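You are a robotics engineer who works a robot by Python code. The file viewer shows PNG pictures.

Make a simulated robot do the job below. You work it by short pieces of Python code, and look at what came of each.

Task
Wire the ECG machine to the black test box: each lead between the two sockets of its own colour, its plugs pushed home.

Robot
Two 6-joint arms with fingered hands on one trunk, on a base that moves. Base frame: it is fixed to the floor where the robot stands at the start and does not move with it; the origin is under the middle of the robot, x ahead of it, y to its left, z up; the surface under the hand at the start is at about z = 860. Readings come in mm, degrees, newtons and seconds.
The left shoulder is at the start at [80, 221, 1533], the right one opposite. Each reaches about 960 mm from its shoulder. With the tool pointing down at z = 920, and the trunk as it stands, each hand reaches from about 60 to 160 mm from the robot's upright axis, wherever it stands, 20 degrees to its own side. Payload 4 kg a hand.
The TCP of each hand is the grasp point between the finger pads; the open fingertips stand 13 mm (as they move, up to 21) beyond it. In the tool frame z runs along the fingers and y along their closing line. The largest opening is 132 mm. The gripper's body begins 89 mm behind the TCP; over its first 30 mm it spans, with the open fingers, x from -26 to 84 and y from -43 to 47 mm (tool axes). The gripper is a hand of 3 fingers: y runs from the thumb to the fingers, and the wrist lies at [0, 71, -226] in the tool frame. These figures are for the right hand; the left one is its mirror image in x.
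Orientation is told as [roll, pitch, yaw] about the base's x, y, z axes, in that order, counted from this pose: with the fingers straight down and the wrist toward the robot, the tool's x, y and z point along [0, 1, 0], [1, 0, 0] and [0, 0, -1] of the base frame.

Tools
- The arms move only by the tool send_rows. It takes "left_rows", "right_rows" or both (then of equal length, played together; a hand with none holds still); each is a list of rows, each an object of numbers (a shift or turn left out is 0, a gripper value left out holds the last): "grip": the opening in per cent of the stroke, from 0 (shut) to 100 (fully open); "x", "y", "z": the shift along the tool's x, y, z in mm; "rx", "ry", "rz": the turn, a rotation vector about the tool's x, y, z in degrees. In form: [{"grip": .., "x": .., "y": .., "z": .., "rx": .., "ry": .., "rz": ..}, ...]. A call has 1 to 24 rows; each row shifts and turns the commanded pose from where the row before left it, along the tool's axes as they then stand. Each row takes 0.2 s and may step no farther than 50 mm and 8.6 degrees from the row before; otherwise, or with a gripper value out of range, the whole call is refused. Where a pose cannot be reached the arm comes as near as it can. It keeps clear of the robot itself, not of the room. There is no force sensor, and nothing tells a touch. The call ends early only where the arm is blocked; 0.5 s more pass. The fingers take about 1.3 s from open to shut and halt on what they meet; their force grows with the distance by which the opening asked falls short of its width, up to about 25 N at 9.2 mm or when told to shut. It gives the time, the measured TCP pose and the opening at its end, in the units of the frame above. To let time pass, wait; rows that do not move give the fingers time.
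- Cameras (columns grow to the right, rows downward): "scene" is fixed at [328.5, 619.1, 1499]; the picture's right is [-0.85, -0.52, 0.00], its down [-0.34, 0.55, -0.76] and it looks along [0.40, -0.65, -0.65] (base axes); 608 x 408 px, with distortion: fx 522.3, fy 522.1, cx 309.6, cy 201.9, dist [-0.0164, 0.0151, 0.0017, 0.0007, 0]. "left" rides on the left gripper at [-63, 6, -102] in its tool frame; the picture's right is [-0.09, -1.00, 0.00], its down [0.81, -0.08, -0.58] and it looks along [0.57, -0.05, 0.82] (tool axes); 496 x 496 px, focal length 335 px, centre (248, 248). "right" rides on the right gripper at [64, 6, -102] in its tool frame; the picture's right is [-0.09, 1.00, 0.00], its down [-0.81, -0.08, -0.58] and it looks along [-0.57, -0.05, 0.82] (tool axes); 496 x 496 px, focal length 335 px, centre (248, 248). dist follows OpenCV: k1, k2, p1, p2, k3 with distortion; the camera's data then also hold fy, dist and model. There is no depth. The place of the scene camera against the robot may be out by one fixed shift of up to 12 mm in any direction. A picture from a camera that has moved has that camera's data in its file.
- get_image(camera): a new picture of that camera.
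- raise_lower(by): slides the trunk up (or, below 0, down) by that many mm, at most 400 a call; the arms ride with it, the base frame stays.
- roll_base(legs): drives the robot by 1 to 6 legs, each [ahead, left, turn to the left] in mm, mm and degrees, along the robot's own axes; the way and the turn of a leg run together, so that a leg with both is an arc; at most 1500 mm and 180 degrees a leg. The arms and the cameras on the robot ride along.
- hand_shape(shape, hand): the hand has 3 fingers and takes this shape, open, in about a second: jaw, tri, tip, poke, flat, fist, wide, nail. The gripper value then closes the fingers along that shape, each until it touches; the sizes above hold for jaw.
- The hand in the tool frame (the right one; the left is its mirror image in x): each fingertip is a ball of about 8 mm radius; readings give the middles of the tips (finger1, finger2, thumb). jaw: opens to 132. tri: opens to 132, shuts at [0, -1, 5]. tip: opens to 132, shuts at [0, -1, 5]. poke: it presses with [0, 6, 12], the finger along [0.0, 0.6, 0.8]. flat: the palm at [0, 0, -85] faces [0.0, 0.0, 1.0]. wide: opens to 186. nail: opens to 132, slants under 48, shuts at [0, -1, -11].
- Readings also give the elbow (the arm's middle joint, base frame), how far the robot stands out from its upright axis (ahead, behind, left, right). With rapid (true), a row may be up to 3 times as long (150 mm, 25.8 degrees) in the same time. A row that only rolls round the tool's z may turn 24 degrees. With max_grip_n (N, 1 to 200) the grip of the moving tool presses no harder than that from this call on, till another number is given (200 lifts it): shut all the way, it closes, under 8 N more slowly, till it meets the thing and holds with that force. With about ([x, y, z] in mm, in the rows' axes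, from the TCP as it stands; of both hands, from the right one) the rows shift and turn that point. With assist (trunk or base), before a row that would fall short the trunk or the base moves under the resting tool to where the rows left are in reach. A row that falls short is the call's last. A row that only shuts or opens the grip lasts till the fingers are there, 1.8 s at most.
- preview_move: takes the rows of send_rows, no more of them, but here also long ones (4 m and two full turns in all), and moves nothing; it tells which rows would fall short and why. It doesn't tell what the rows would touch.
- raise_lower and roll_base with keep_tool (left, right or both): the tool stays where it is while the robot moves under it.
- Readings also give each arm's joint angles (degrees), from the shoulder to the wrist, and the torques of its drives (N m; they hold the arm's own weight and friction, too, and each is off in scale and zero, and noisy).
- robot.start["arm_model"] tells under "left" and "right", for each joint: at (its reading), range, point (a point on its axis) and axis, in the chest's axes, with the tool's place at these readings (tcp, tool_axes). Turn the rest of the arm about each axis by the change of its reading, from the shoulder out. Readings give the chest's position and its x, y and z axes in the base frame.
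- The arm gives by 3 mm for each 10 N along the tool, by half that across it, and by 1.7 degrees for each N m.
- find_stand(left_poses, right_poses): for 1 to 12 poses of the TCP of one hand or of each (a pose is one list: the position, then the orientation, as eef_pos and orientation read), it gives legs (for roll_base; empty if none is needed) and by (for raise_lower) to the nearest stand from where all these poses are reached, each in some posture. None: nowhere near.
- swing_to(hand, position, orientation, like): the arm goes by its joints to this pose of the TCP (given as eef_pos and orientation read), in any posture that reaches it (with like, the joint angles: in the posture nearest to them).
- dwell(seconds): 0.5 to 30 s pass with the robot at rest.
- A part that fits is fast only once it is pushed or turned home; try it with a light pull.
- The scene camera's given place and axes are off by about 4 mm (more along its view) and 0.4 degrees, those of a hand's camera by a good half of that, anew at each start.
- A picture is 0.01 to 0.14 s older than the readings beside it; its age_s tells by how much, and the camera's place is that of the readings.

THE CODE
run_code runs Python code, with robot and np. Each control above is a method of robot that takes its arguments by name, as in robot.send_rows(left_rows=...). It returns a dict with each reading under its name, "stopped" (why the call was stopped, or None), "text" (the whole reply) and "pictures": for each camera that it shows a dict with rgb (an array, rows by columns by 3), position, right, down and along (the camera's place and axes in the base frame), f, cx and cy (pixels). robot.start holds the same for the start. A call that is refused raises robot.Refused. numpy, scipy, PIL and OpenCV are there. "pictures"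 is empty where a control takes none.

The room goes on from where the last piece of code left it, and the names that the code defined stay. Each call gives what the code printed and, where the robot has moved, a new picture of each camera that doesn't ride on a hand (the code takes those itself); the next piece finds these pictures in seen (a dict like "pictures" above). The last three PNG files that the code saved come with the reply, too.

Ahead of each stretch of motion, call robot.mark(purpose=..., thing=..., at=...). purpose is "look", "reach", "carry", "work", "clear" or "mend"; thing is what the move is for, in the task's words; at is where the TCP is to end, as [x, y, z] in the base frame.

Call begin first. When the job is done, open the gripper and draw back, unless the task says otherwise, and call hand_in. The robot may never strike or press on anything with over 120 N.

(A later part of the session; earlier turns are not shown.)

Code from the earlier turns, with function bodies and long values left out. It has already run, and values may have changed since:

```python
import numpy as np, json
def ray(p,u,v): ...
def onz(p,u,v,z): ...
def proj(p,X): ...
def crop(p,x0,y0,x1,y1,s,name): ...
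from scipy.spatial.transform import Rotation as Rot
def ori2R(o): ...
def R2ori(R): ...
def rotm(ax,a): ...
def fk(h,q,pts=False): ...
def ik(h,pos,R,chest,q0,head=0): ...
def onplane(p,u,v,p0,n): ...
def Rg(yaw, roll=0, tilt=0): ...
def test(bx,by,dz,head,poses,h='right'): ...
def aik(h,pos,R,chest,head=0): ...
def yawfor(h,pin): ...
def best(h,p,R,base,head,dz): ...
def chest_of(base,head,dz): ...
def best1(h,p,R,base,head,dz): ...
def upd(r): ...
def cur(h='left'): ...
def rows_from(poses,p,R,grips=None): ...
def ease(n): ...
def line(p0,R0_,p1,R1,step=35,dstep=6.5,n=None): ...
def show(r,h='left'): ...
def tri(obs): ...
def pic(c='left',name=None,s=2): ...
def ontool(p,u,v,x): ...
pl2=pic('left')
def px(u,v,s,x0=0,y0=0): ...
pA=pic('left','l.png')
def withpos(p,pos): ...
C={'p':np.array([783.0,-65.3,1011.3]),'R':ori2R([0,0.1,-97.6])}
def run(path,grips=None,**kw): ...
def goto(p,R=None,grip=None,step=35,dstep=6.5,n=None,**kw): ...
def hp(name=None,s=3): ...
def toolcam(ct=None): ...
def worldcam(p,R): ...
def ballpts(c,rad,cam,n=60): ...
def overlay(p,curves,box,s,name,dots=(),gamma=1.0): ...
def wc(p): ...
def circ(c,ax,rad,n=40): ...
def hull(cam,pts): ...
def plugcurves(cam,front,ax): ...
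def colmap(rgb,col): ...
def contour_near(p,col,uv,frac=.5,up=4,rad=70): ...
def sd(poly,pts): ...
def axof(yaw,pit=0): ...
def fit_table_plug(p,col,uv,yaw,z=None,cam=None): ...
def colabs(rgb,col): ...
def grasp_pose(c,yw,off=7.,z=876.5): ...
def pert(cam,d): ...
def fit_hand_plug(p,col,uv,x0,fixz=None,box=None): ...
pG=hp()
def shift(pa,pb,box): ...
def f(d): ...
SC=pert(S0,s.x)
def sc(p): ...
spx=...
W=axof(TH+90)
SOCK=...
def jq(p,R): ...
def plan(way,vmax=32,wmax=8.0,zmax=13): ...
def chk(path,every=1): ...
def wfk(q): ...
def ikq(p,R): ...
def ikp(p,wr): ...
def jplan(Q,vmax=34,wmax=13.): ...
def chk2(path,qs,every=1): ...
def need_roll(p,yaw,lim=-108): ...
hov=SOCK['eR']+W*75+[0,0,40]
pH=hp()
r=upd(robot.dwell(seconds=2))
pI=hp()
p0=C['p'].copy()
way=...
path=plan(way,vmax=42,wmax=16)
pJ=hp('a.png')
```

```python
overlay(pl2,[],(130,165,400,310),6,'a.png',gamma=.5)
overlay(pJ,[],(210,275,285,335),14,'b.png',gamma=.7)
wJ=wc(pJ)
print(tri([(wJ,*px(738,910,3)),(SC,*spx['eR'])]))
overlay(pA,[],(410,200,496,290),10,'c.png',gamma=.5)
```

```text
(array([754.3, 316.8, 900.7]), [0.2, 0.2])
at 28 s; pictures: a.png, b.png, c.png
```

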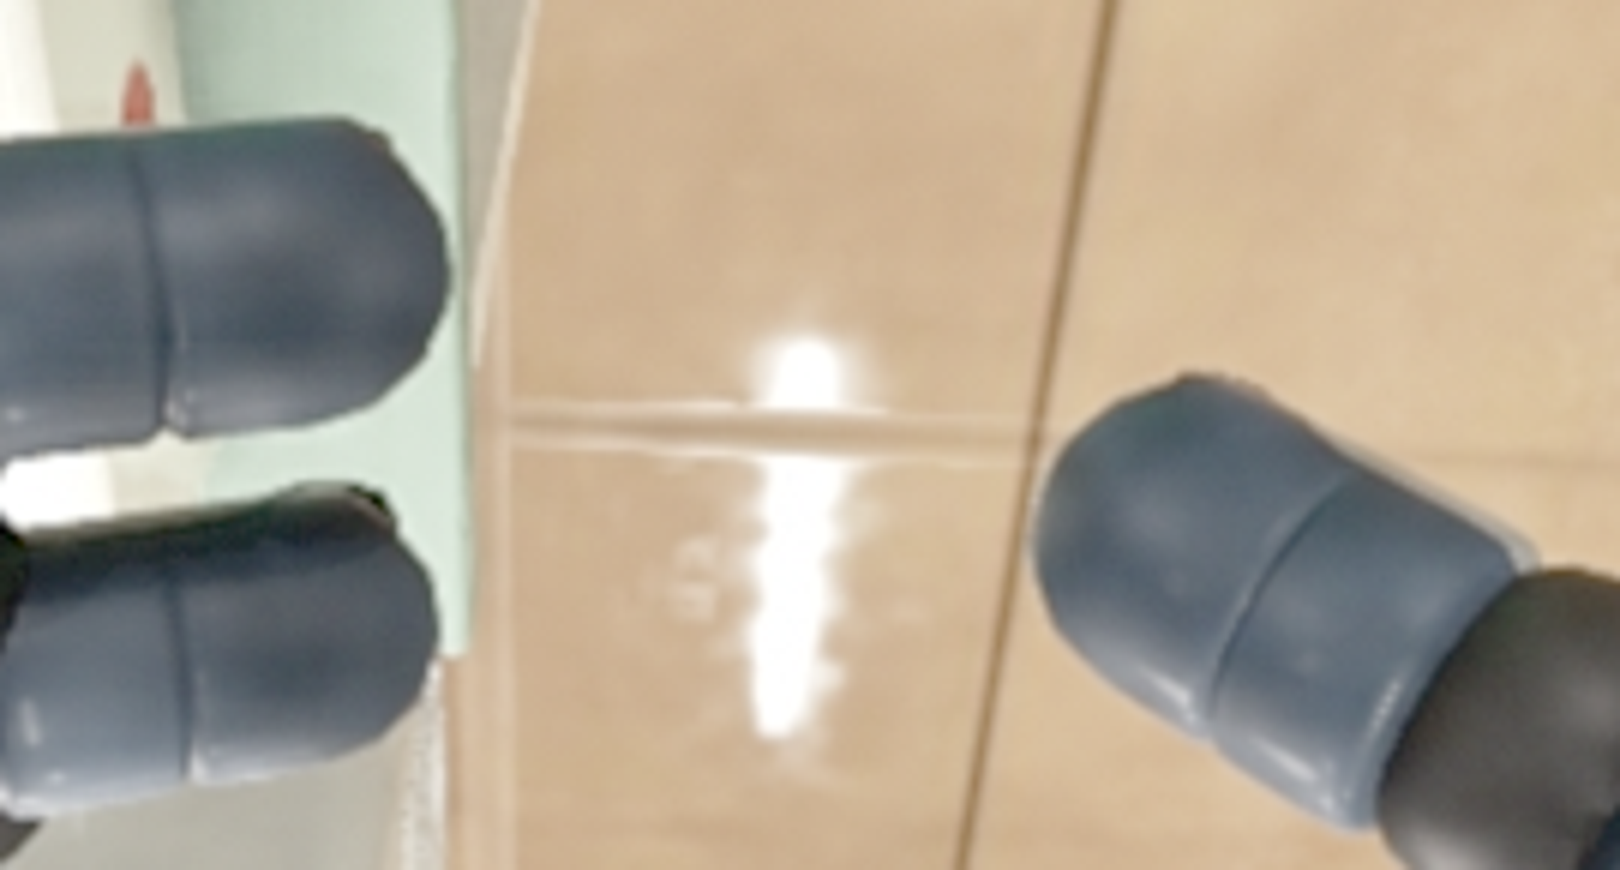

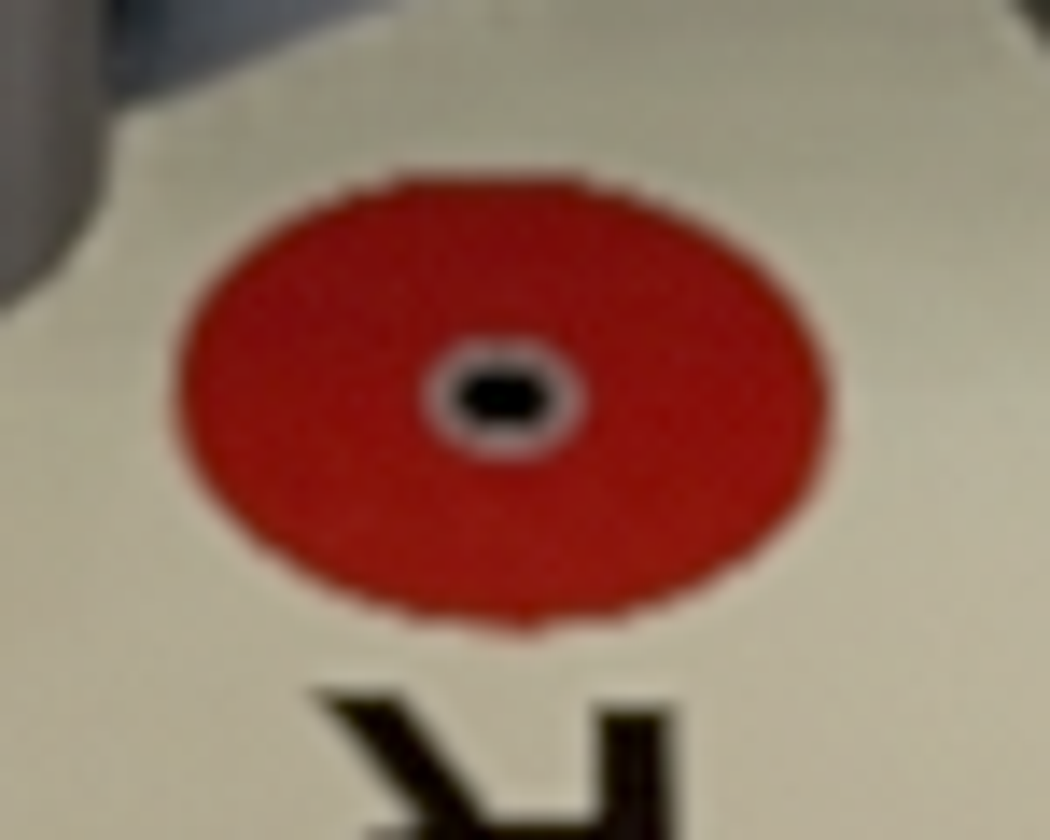

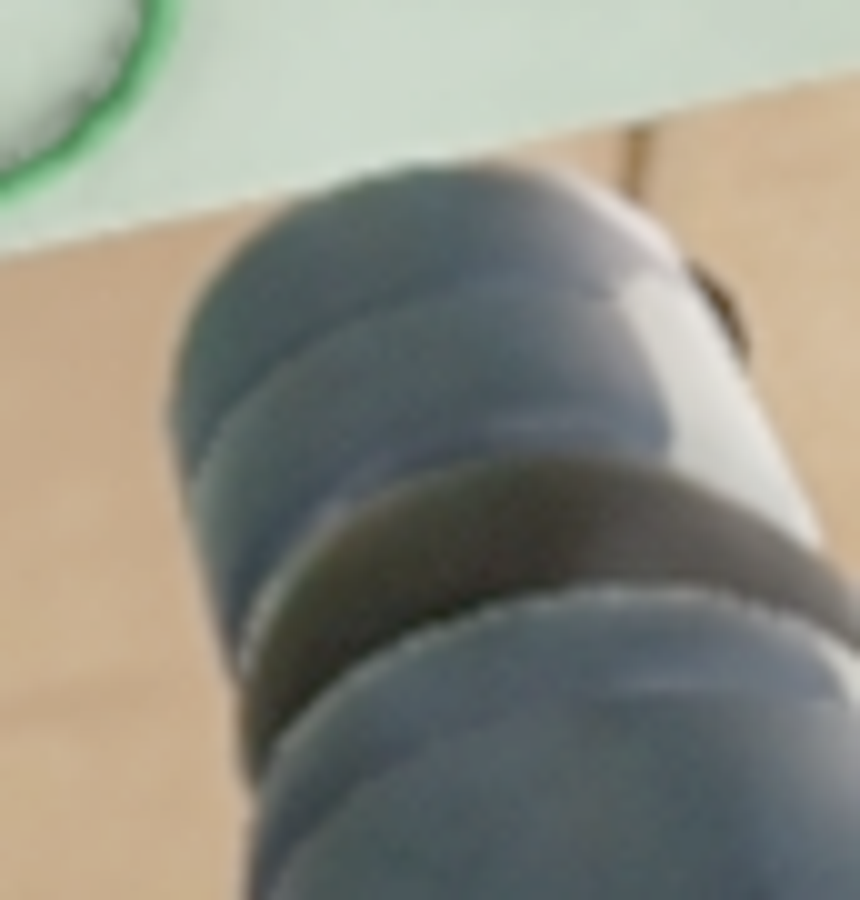

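```python
SOCK['eR']=np.array([754.3,316.8,900.7])
ov=np.array([760,-45,985.])
robot.mark(purpose='mend',thing='red lead, the dropped plug',at=ov.tolist())
r=upd(robot.hand_shape(shape='nail',hand='left'))
p0=C['p'].copy()
way=[(p0,190,0),([731,360,1015],168,-5),([722,265,1040],120,-36),([716,150,1040],65,-60),([722,50,1030],0,-60),([738,-15,1005],-62,-50),(ov,-98,0)]
path=plan(way,vmax=42,wmax=16.5); print(len(path),[round(jq(*x)[1]) for x in path])
```

```text
23 [29, 34, 32, 22, 14, 8, 3, 2, 4, 7, 9, 11, 13, 13, 12, 9, 6, 3, 2, 2, 5, 9, 11]
at 28 s; pictures: scene
```

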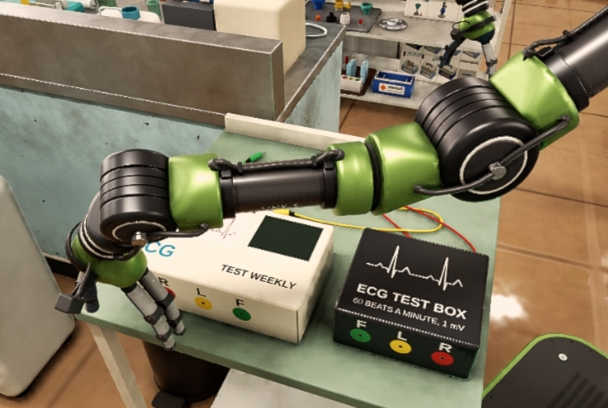

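```python
run(path,[17]*len(path),rapid=True)
pK=hp('a.png'); ps=pic('scene','b.png')
```

```text
t 33.6 stopped None pos [762.1, -45.0, 986.4] ori [0.0, 0.1, -98.0] gap 22.1 q [11.1, 30.6, 0.0, 80.0, -41.7, -104.7, -104.5] chest [54.9, -237.0, 1432.1]
   tips [[-12.0, 20.3, -9.8], [11.2, 20.0, -9.6], [0.1, -20.4, -11.7]] tq [-0.09, 21.99, -0.04, 4.72, -0.47, -0.15, -0.04]
   meas-cmd [2.1 0.  1.4] rot [0.1, -0.01, -0.0]
   cam in cmd tool [ -63.6    6.2 -101.7]
at 34 s; pictures: scene, a.png, b.png
```

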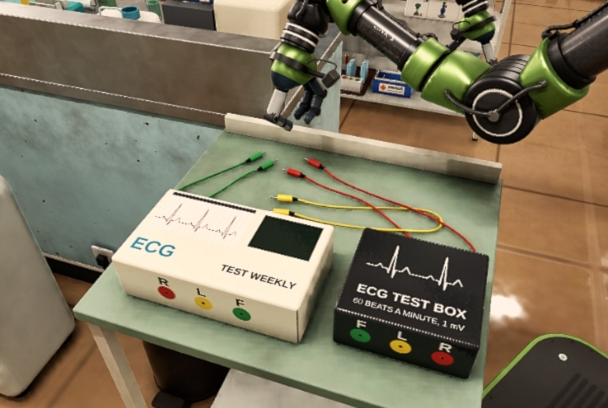

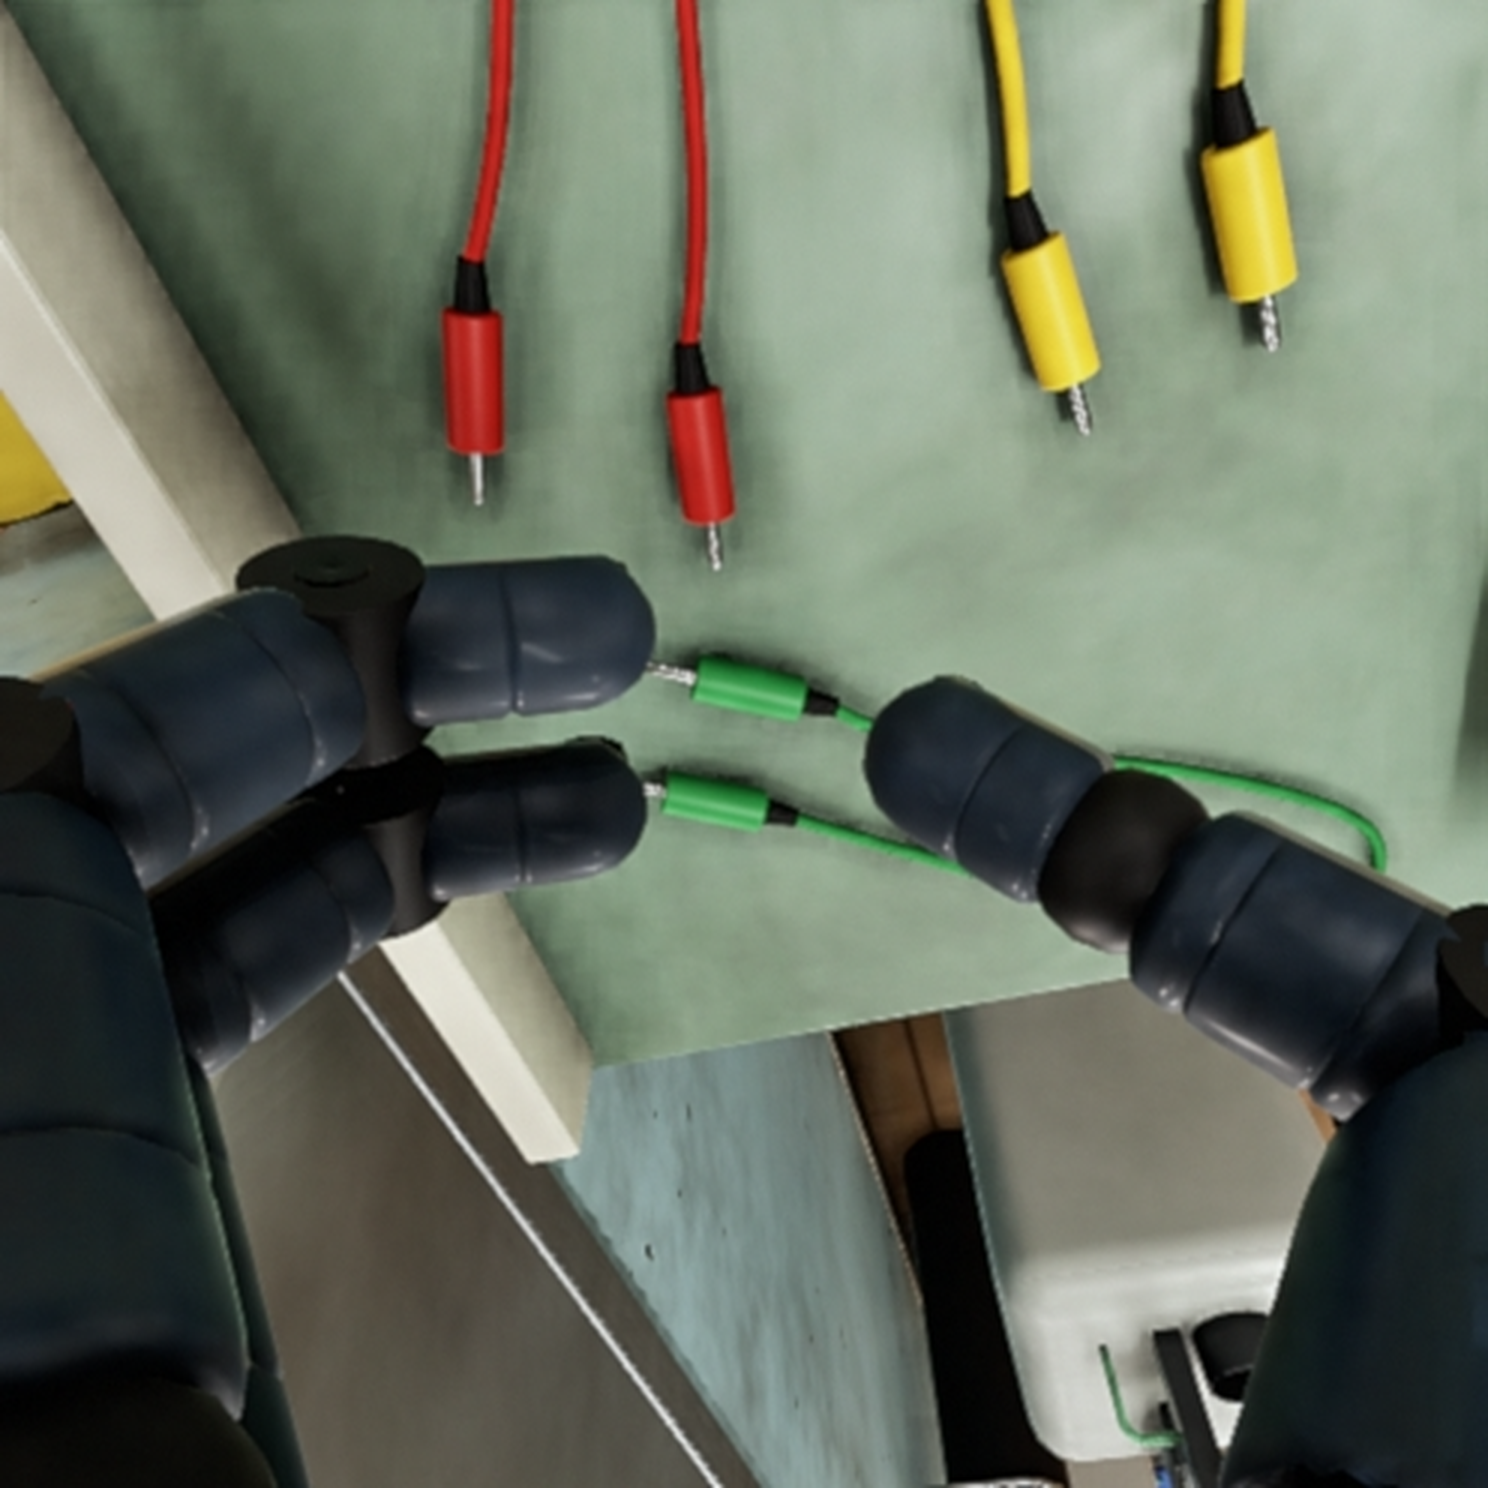

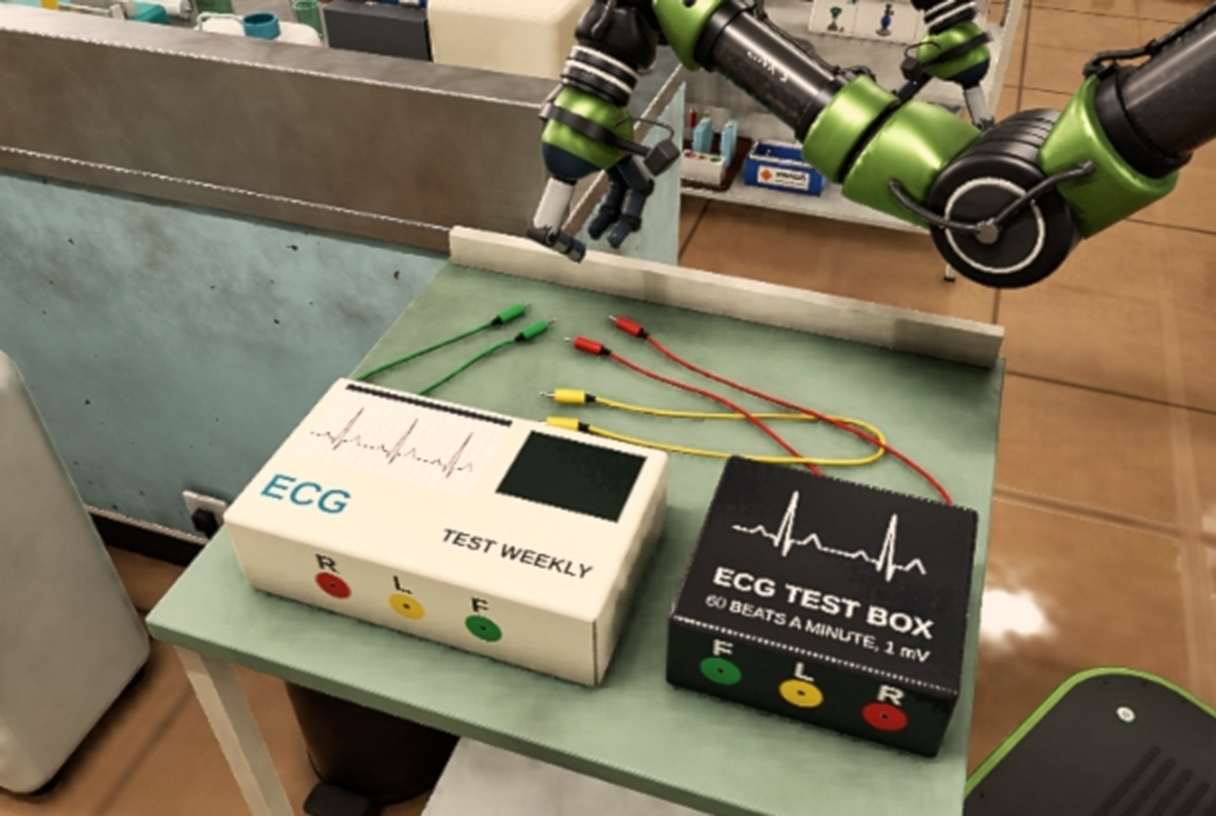

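```python
ZP=867.5
c,yw,e=fit_table_plug(pK,'r',px(700,455,3),5,ZP); print(c,yw,e, fit_table_plug(pK,'r',px(473,380,3),-10,ZP))
def grasp_pose(c,yw,off=1.,z=862.):
    R=Rg(yw-90); p=c-axof(yw)*off+R[:,1]*0.2; p[2]=z; return p,R
p,R=grasp_pose(c,yw,z=863.5); print(p,jq(p,R))
robot.mark(purpose='reach',thing='red lead, first plug',at=p.tolist())
path=plan([(C['p'],-98,0),(p+[-2,1,45],yw-90,0),(p,yw-90,0)],vmax=28,wmax=6)
run(path)
pL=hp('a.png')
c2,yw2,e=fit_table_plug(pL,'r',proj(wc(pL),c)[0],yw,ZP); print(c2,yw2,e,fit_table_plug(pL,'r',proj(wc(pL),c)[0],yw,None))
print('in tool',C['R'].T@(c2-C['p']))
overlay(pL,plugcurves(wc(pL),c2+axof(yw2)*14,axof(yw2))+[ballpts(t,8,toolcam()) for t in pL['tips']],(170,165,340,315),8,'b.png',gamma=.6)
```

```text
[771.9 -56.3 867.5] 3.718242402076759 0.22205100999141747 (array([ 753.8, -103.1,  867.5]), np.float64(-9.407122212257391), np.float64(0.3783914281828992))
[770.9 -56.5 863.5] (array([ 10.5,  35. ,   0. ,  51.9, -39.4, -94.9, -79.3]), np.float64(20.11301758519015))
t 35.4 stopped None pos [775.1, -56.9, 863.0] ori [0.0, 0.1, -86.2] gap 22.1 q [10.1, 34.7, 0.0, 52.7, -39.2, -95.1, -79.3] chest [55.1, -236.8, 1432.1]
   tips [[-12.0, 20.3, -9.8], [11.2, 20.0, -9.6], [0.1, -20.4, -11.7]] tq [1.24, 23.96, 0.0, 4.5, -0.35, -0.17, -0.15]
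   meas-cmd [ 4.2 -0.4 -0.5] rot [0.1, 0.01, 0.08]
   cam in cmd tool [ -63.6    5.8 -102.2]
[771.7 -56.6 867.5] 3.1334044868512425 0.39659738932314764 (array([774.5, -56.1, 864.3]), np.float64(3.368117637049385), np.float64(0.28721076547685626))
in tool [ 0.8  0.1 -4. ]
at 35 s; pictures: scene, a.png, b.png
```

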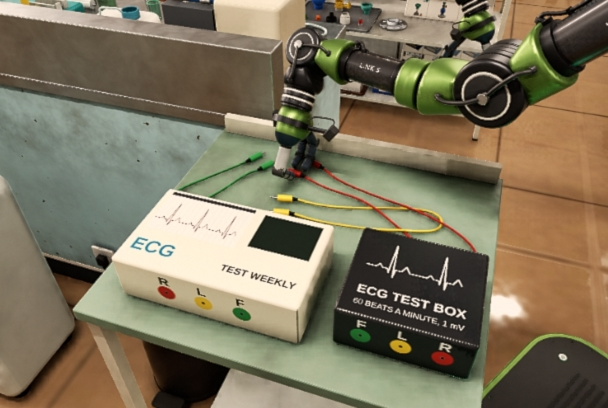

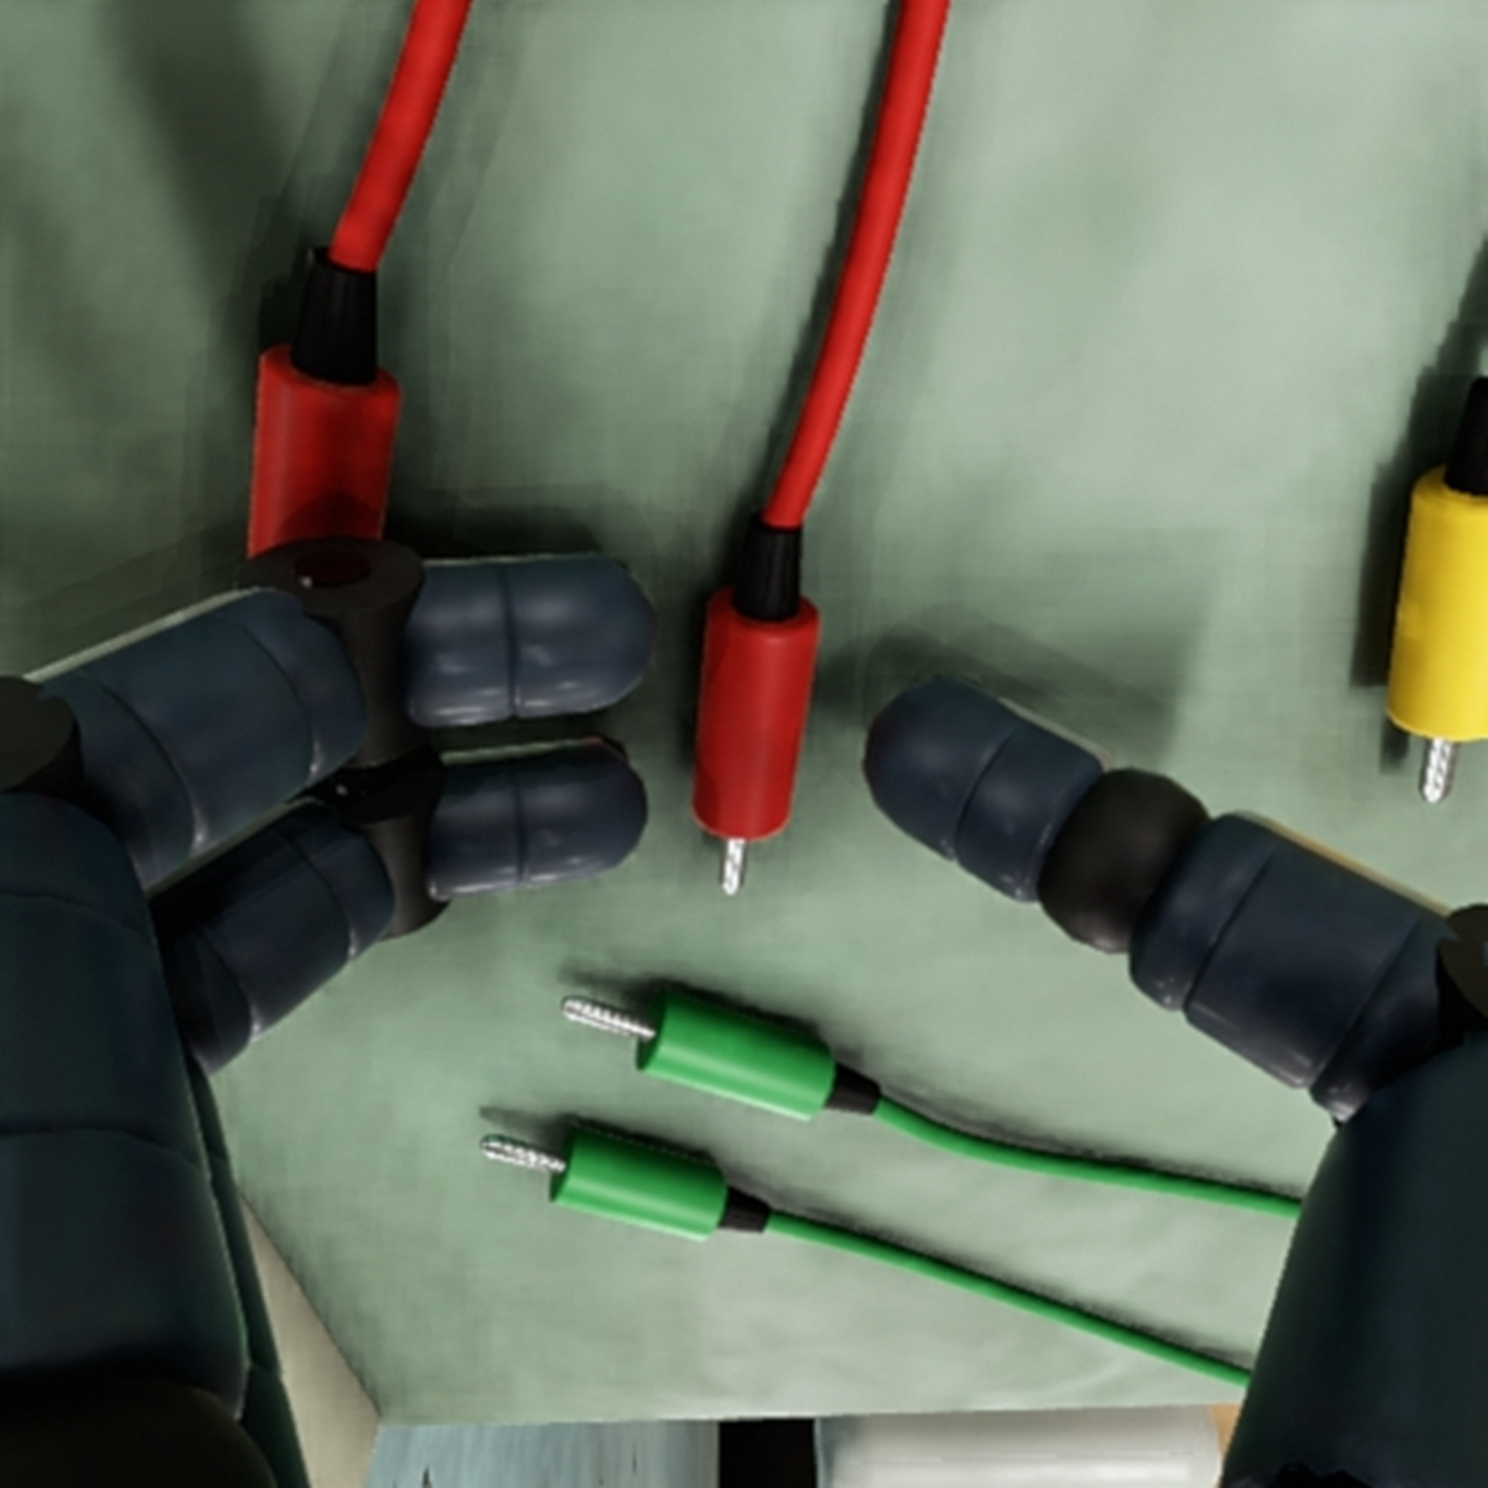

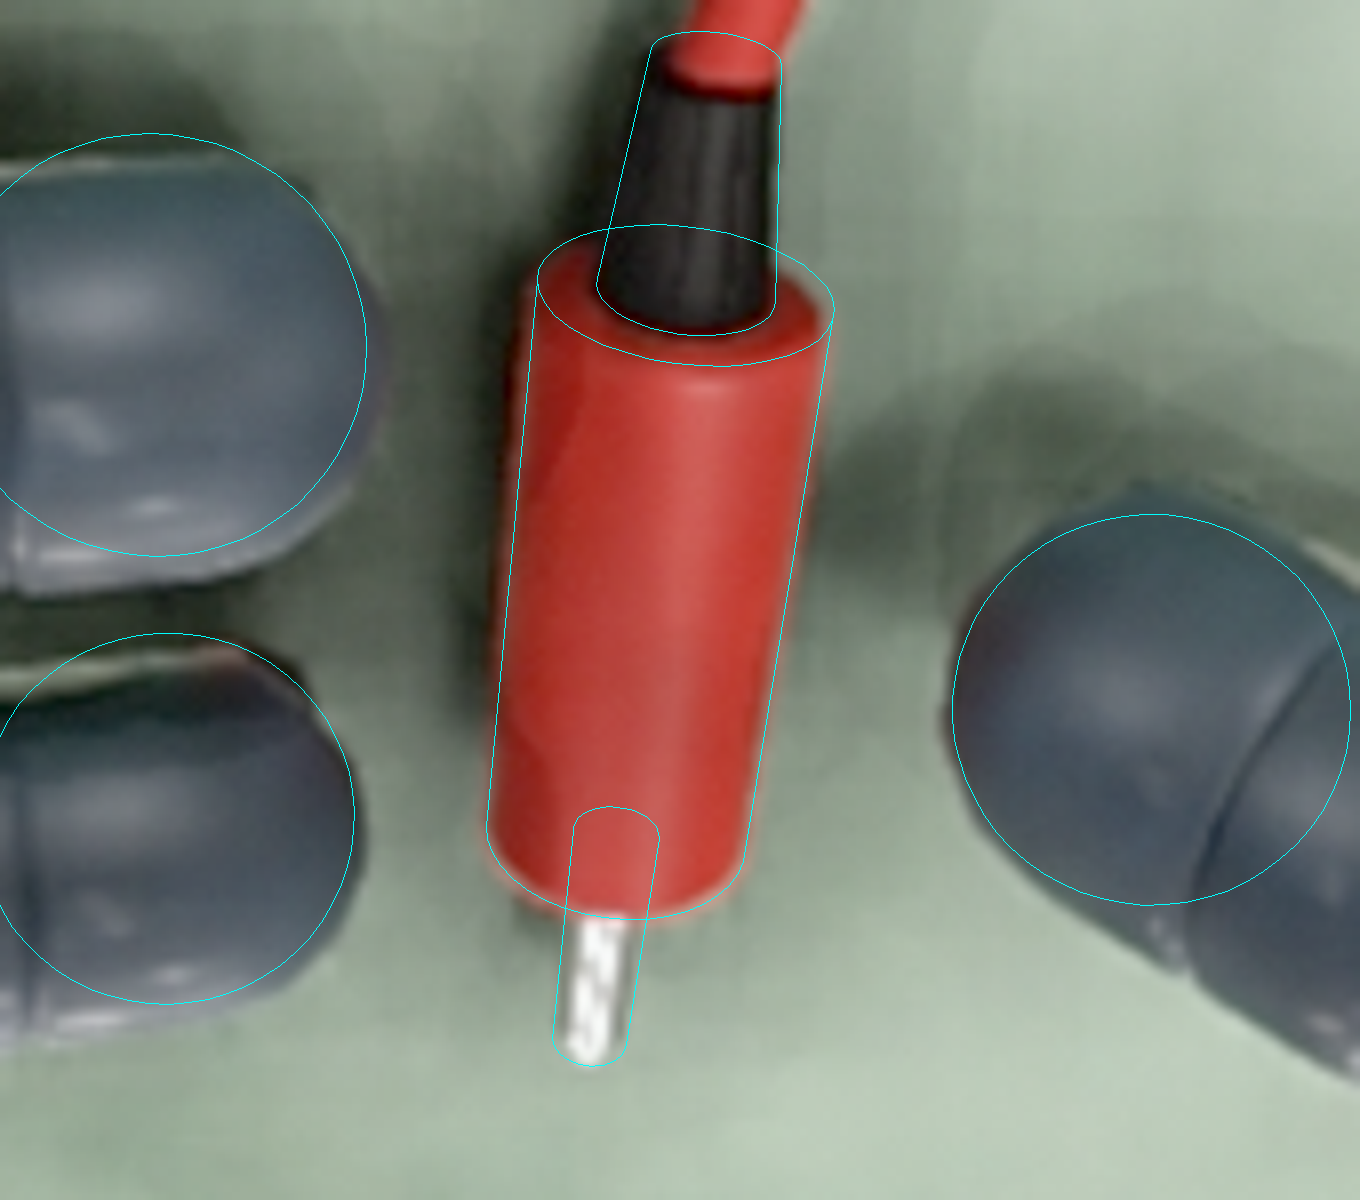

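```python
p=C['p']+C['R']@np.array([0,0,7.5])
goto(p,n=3,grip=14.5)
pM=hp()
c3,yw3,e=fit_table_plug(pM,'r',proj(wc(pM),c2)[0],yw,ZP); print(c3,yw3,e,fit_table_plug(pM,'r',proj(wc(pM),c2)[0],yw,None))
print('seen',shift(pL,pM,(185,328,290,372)),'expected',proj(wc(pM),[832,-46,ZP])[0]-proj(wc(pL),[832,-46,ZP])[0])
overlay(pM,plugcurves(wc(pM),c2+axof(yw2)*14,axof(yw2)),(80,120,380,330),5,'b.png',gamma=.6)
```

```text
t 36.4 stopped None pos [773.2, -57.8, 858.1] ori [0.2, 0.0, -86.1] gap 19.2 q [10.2, 35.1, 0.0, 50.9, -39.2, -94.0, -78.4] chest [54.5, -236.9, 1432.1]
   tips [[-12.3, 18.9, -11.5], [12.0, 17.7, -10.8], [0.1, -17.4, -13.4]] tq [0.1, 22.41, -0.51, 4.39, -0.18, -0.23, -0.06]
   meas-cmd [ 2.3 -1.3  2.1] rot [0.01, -0.2, 0.18]
   cam in cmd tool [ -63.     5.5 -103.5]
[773.1 -56.5 867.5] 5.6864898823021095 1.6299441433188158 (array([775.2, -56.2, 861.4]), np.float64(3.2429188290858324), np.float64(0.3449924216919599))
seen [-1.5 10. ] expected [ 0.2 14.4]
at 36 s; pictures: scene, b.png
```

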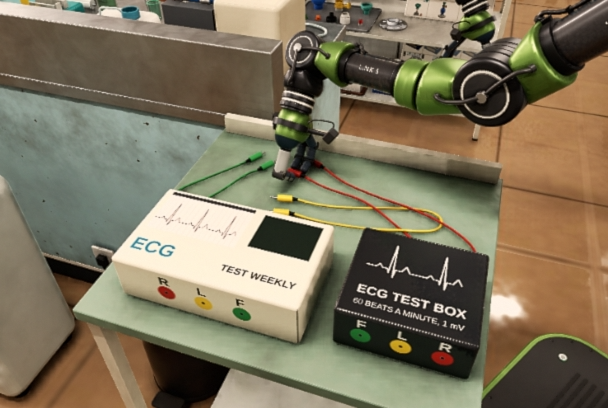

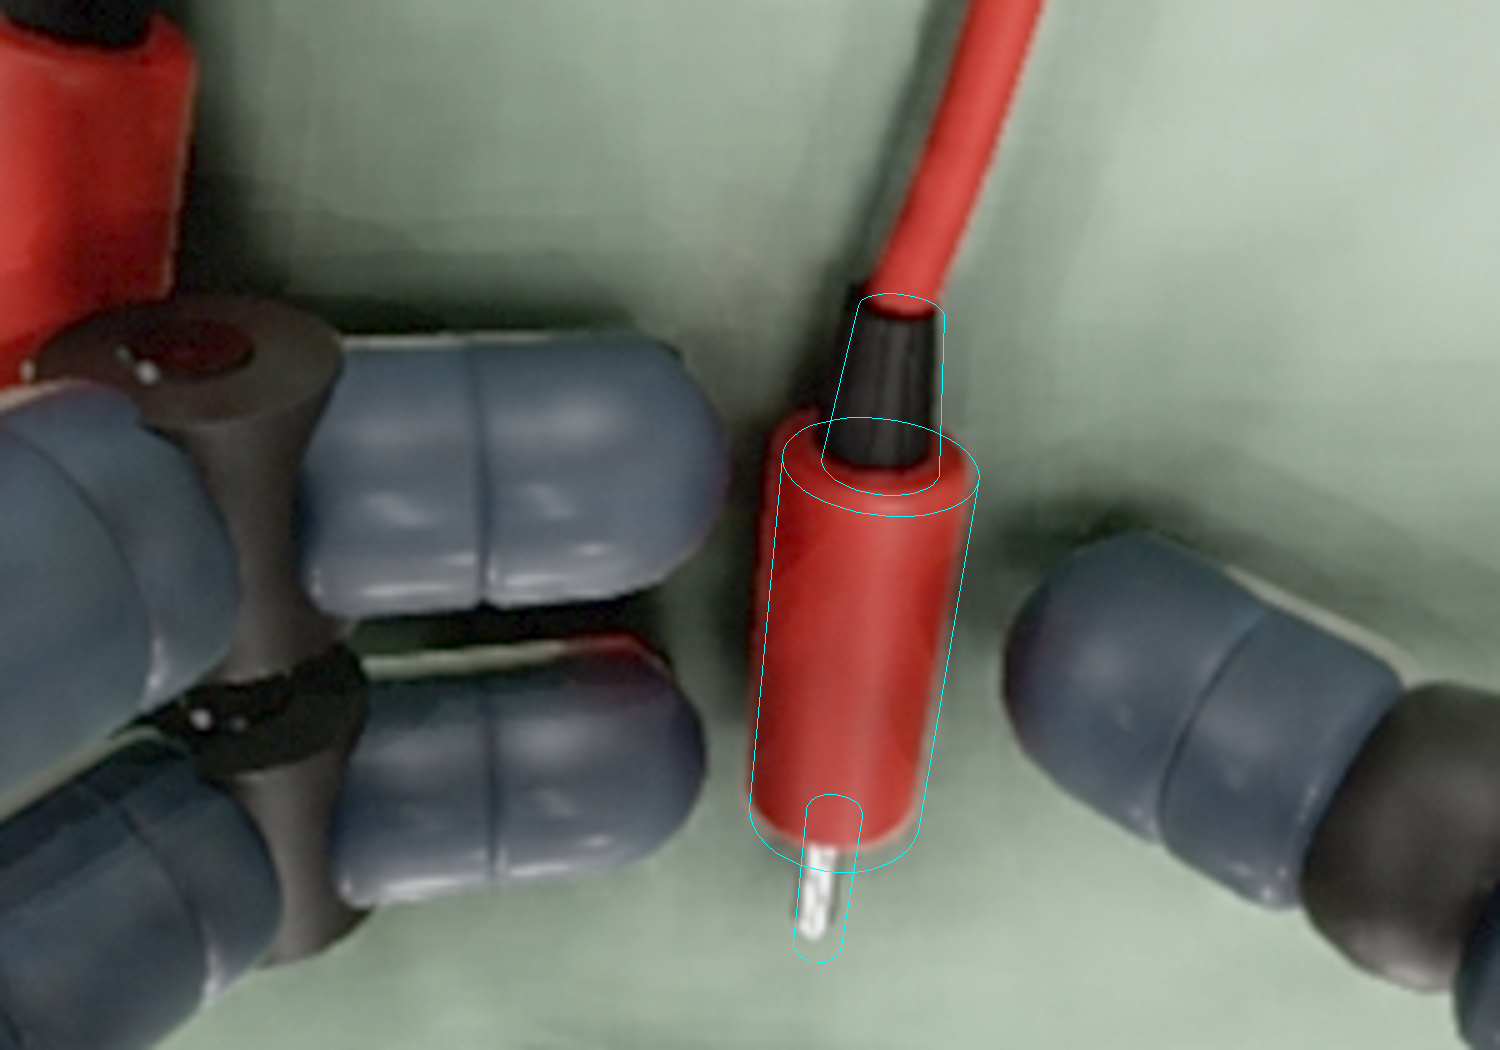

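```python
run([(C['p'],C['R'])],[0],max_grip_n=5)
pN=hp(); overlay(pN,[],(170,165,340,315),8,'a.png',gamma=.6)
```

```text
t 37.4 stopped None pos [773.6, -57.4, 857.9] ori [0.2, 0.1, -86.1] gap 9.5 q [10.2, 35.2, 0.0, 50.8, -39.2, -94.0, -78.4] chest [54.9, -236.7, 1432.0]
   tips [[-12.0, 12.7, -11.0], [11.5, 11.9, -11.4], [0.0, -12.7, -12.5]] tq [-0.66, 21.6, -0.35, 4.41, 0.04, -0.12, -0.01]
   meas-cmd [ 2.7 -0.9  1.9] rot [0.11, -0.19, 0.18]
   cam in cmd tool [ -62.6    5.2 -103.3]
at 37 s; pictures: scene, a.png
```

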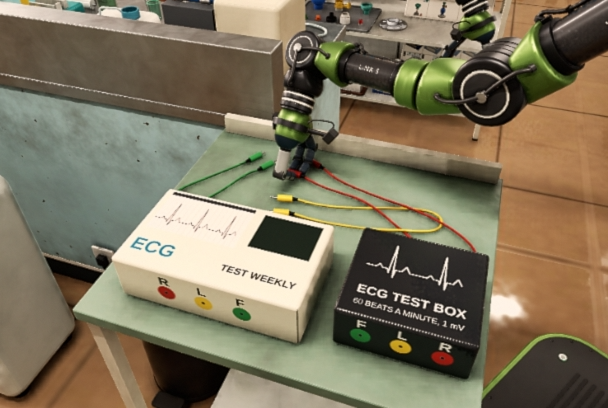

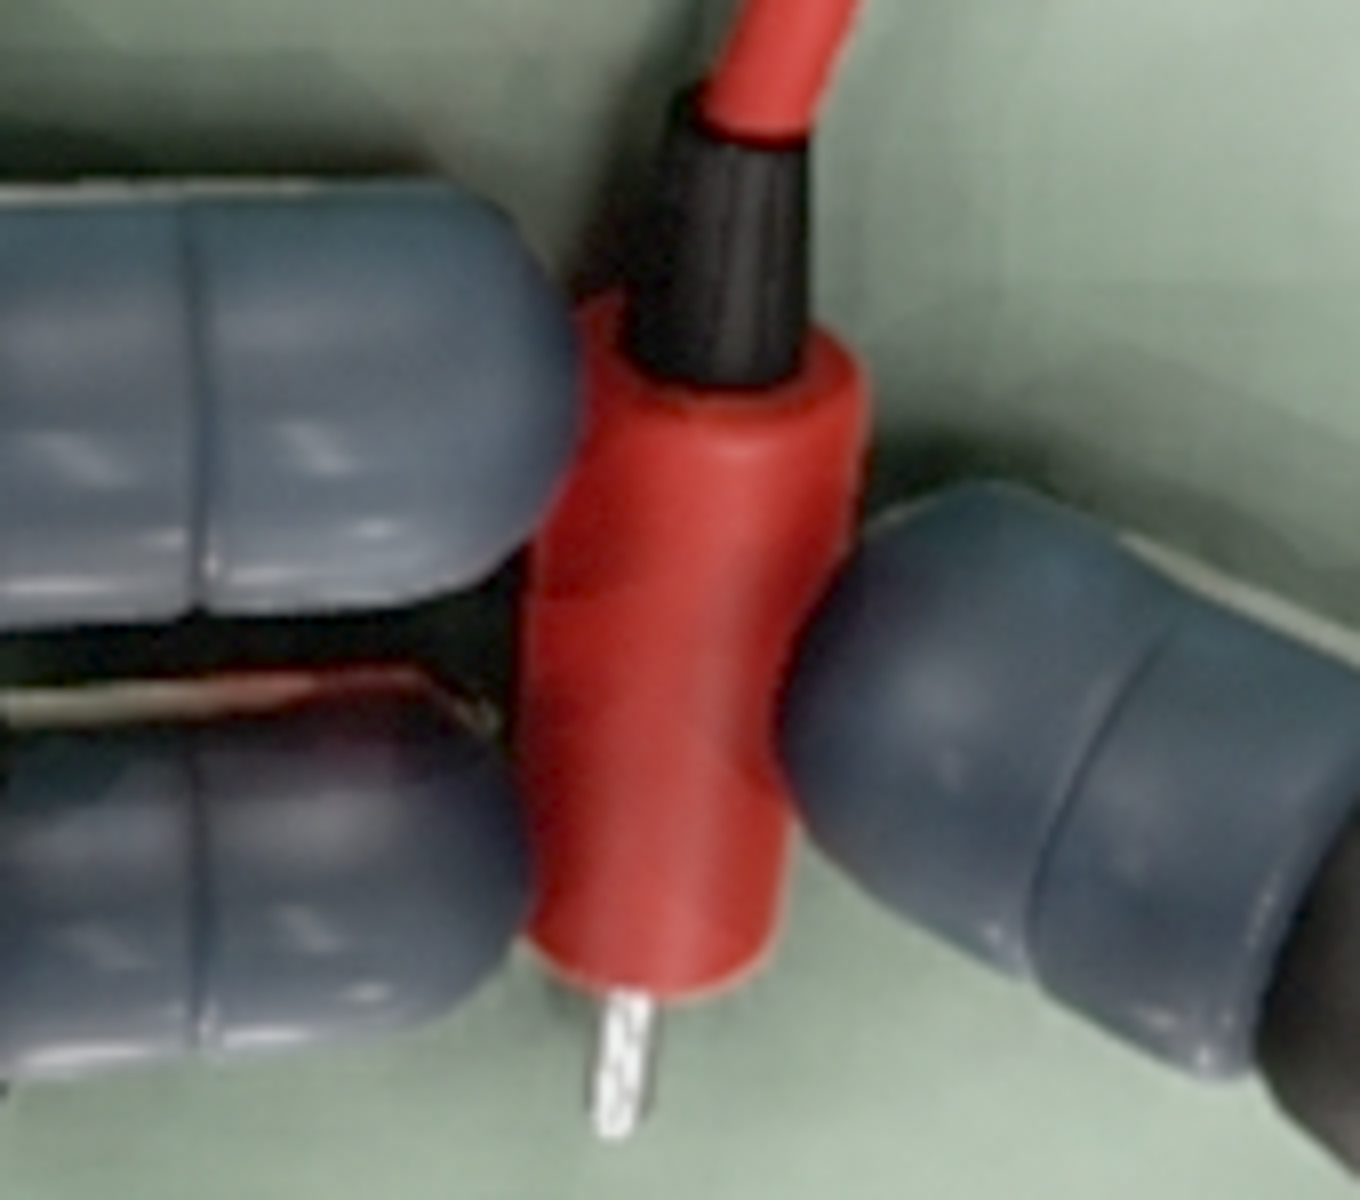

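```python
robot.mark(purpose='carry',thing='red lead, first plug to the ECG R socket',at=hov.tolist())
p0=C['p'].copy()
run([(p0+[0,0,z],C['R']) for z in (6,14,22,30,38,48,58)])
pO=hp(); overlay(pO,[],(170,165,340,315),8,'a.png',gamma=.6)
ps=pic('scene'); crop(ps,230,90,380,220,8,'b.png')
```

```text
t 39.3 stopped None pos [771.5, -58.5, 915.3] ori [0.0, 0.0, -86.2] gap 9.1 q [10.1, 33.5, 0.0, 63.2, -40.1, -102.3, -85.2] chest [55.1, -236.8, 1432.1]
   tips [[-12.0, 12.7, -11.0], [11.5, 11.9, -11.4], [0.0, -12.7, -12.5]] tq [0.59, 23.63, -0.03, 5.0, -0.39, -0.29, -0.12]
   meas-cmd [ 0.6 -2.   1.3] rot [0.0, 0.0, 0.08]
   cam in cmd tool [ -64.     6.5 -101.7]
at 39 s; pictures: scene, a.png, b.png
```

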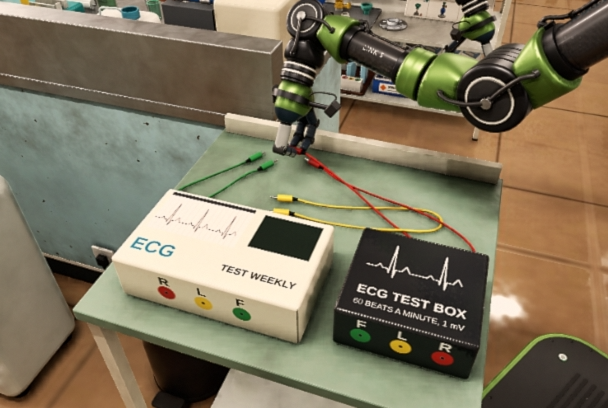

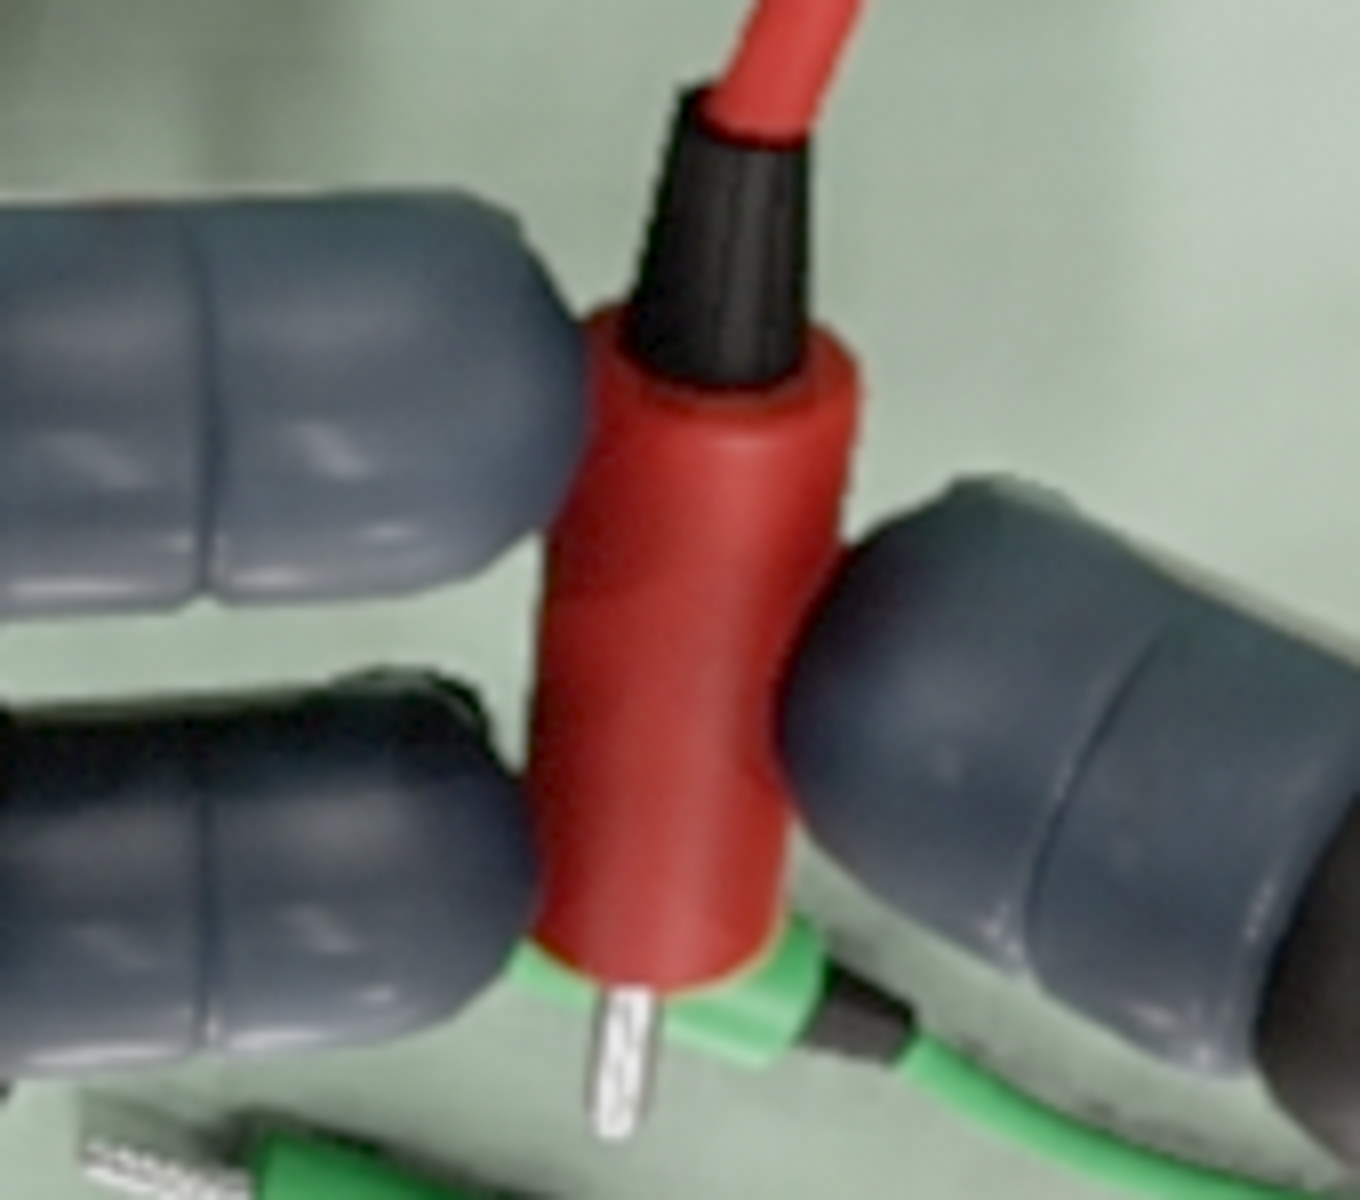

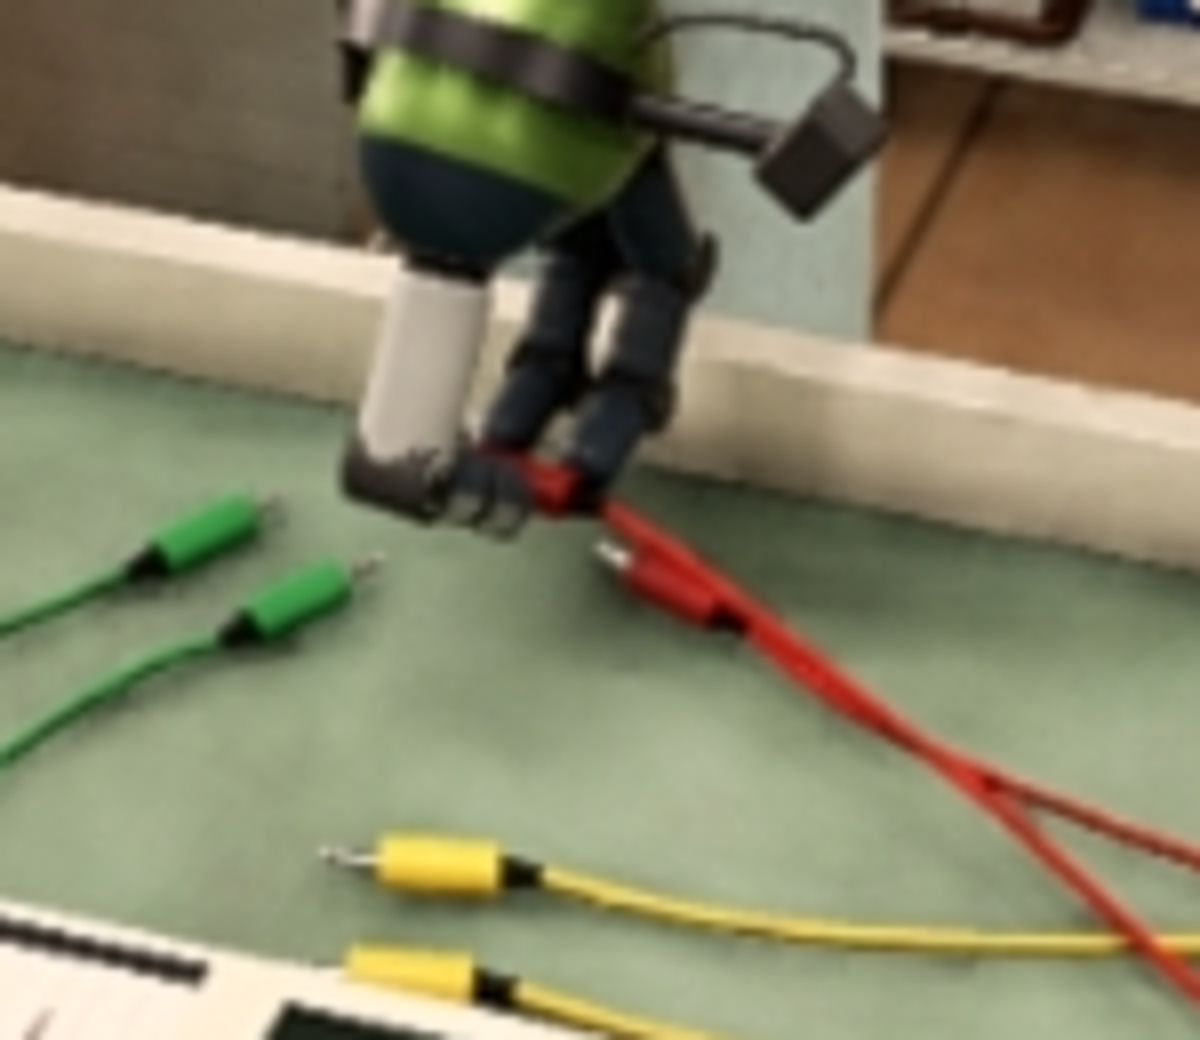

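```python
hov=SOCK['eR']+W*70+[0,0,30]
p0=C['p'].copy()
way=[(p0,-86.3,0),([752,-40,955],-80,-22),([738,-15,990],-55,-48),([722,45,1018],0,-58),([716,150,1025],65,-57),([722,260,1022],120,-34),([731,350,1000],167,-6),(hov,193,0)]
path=plan(way,vmax=30,wmax=8.1); print(len(path),min(jq(*x)[1] for x in path))
mx=max(np.degrees(Rot.from_matrix(a[1].T@b[1]).magnitude()) for a,b in zip(path,path[1:])); print(mx)
k=len(path)//2
run(path[:k],[0]*k,max_grip_n=8)
pP=hp('a.png'); ps=pic('scene','b.png')
```

```text
42 3.0401013770914034
7.987718555122961
t 44.0 stopped None pos [718.6, 116.3, 1025.5] ori [-0.1, -57.6, 45.7] gap 8.2 q [25.7, 9.9, 0.0, 110.0, -10.9, -105.3, 33.4] chest [54.4, -236.2, 1432.6]
   tips [[-12.5, 10.9, -11.8], [11.8, 10.8, -10.2], [0.2, -12.2, -13.1]] tq [0.25, 16.18, -0.25, 5.3, -0.18, 0.12, -0.01]
   meas-cmd [1.9 1.  1.3] rot [0.03, -0.1, 0.21]
   cam in cmd tool [ -63.5    6.6 -101. ]
at 45 s; pictures: scene, a.png, b.png
```

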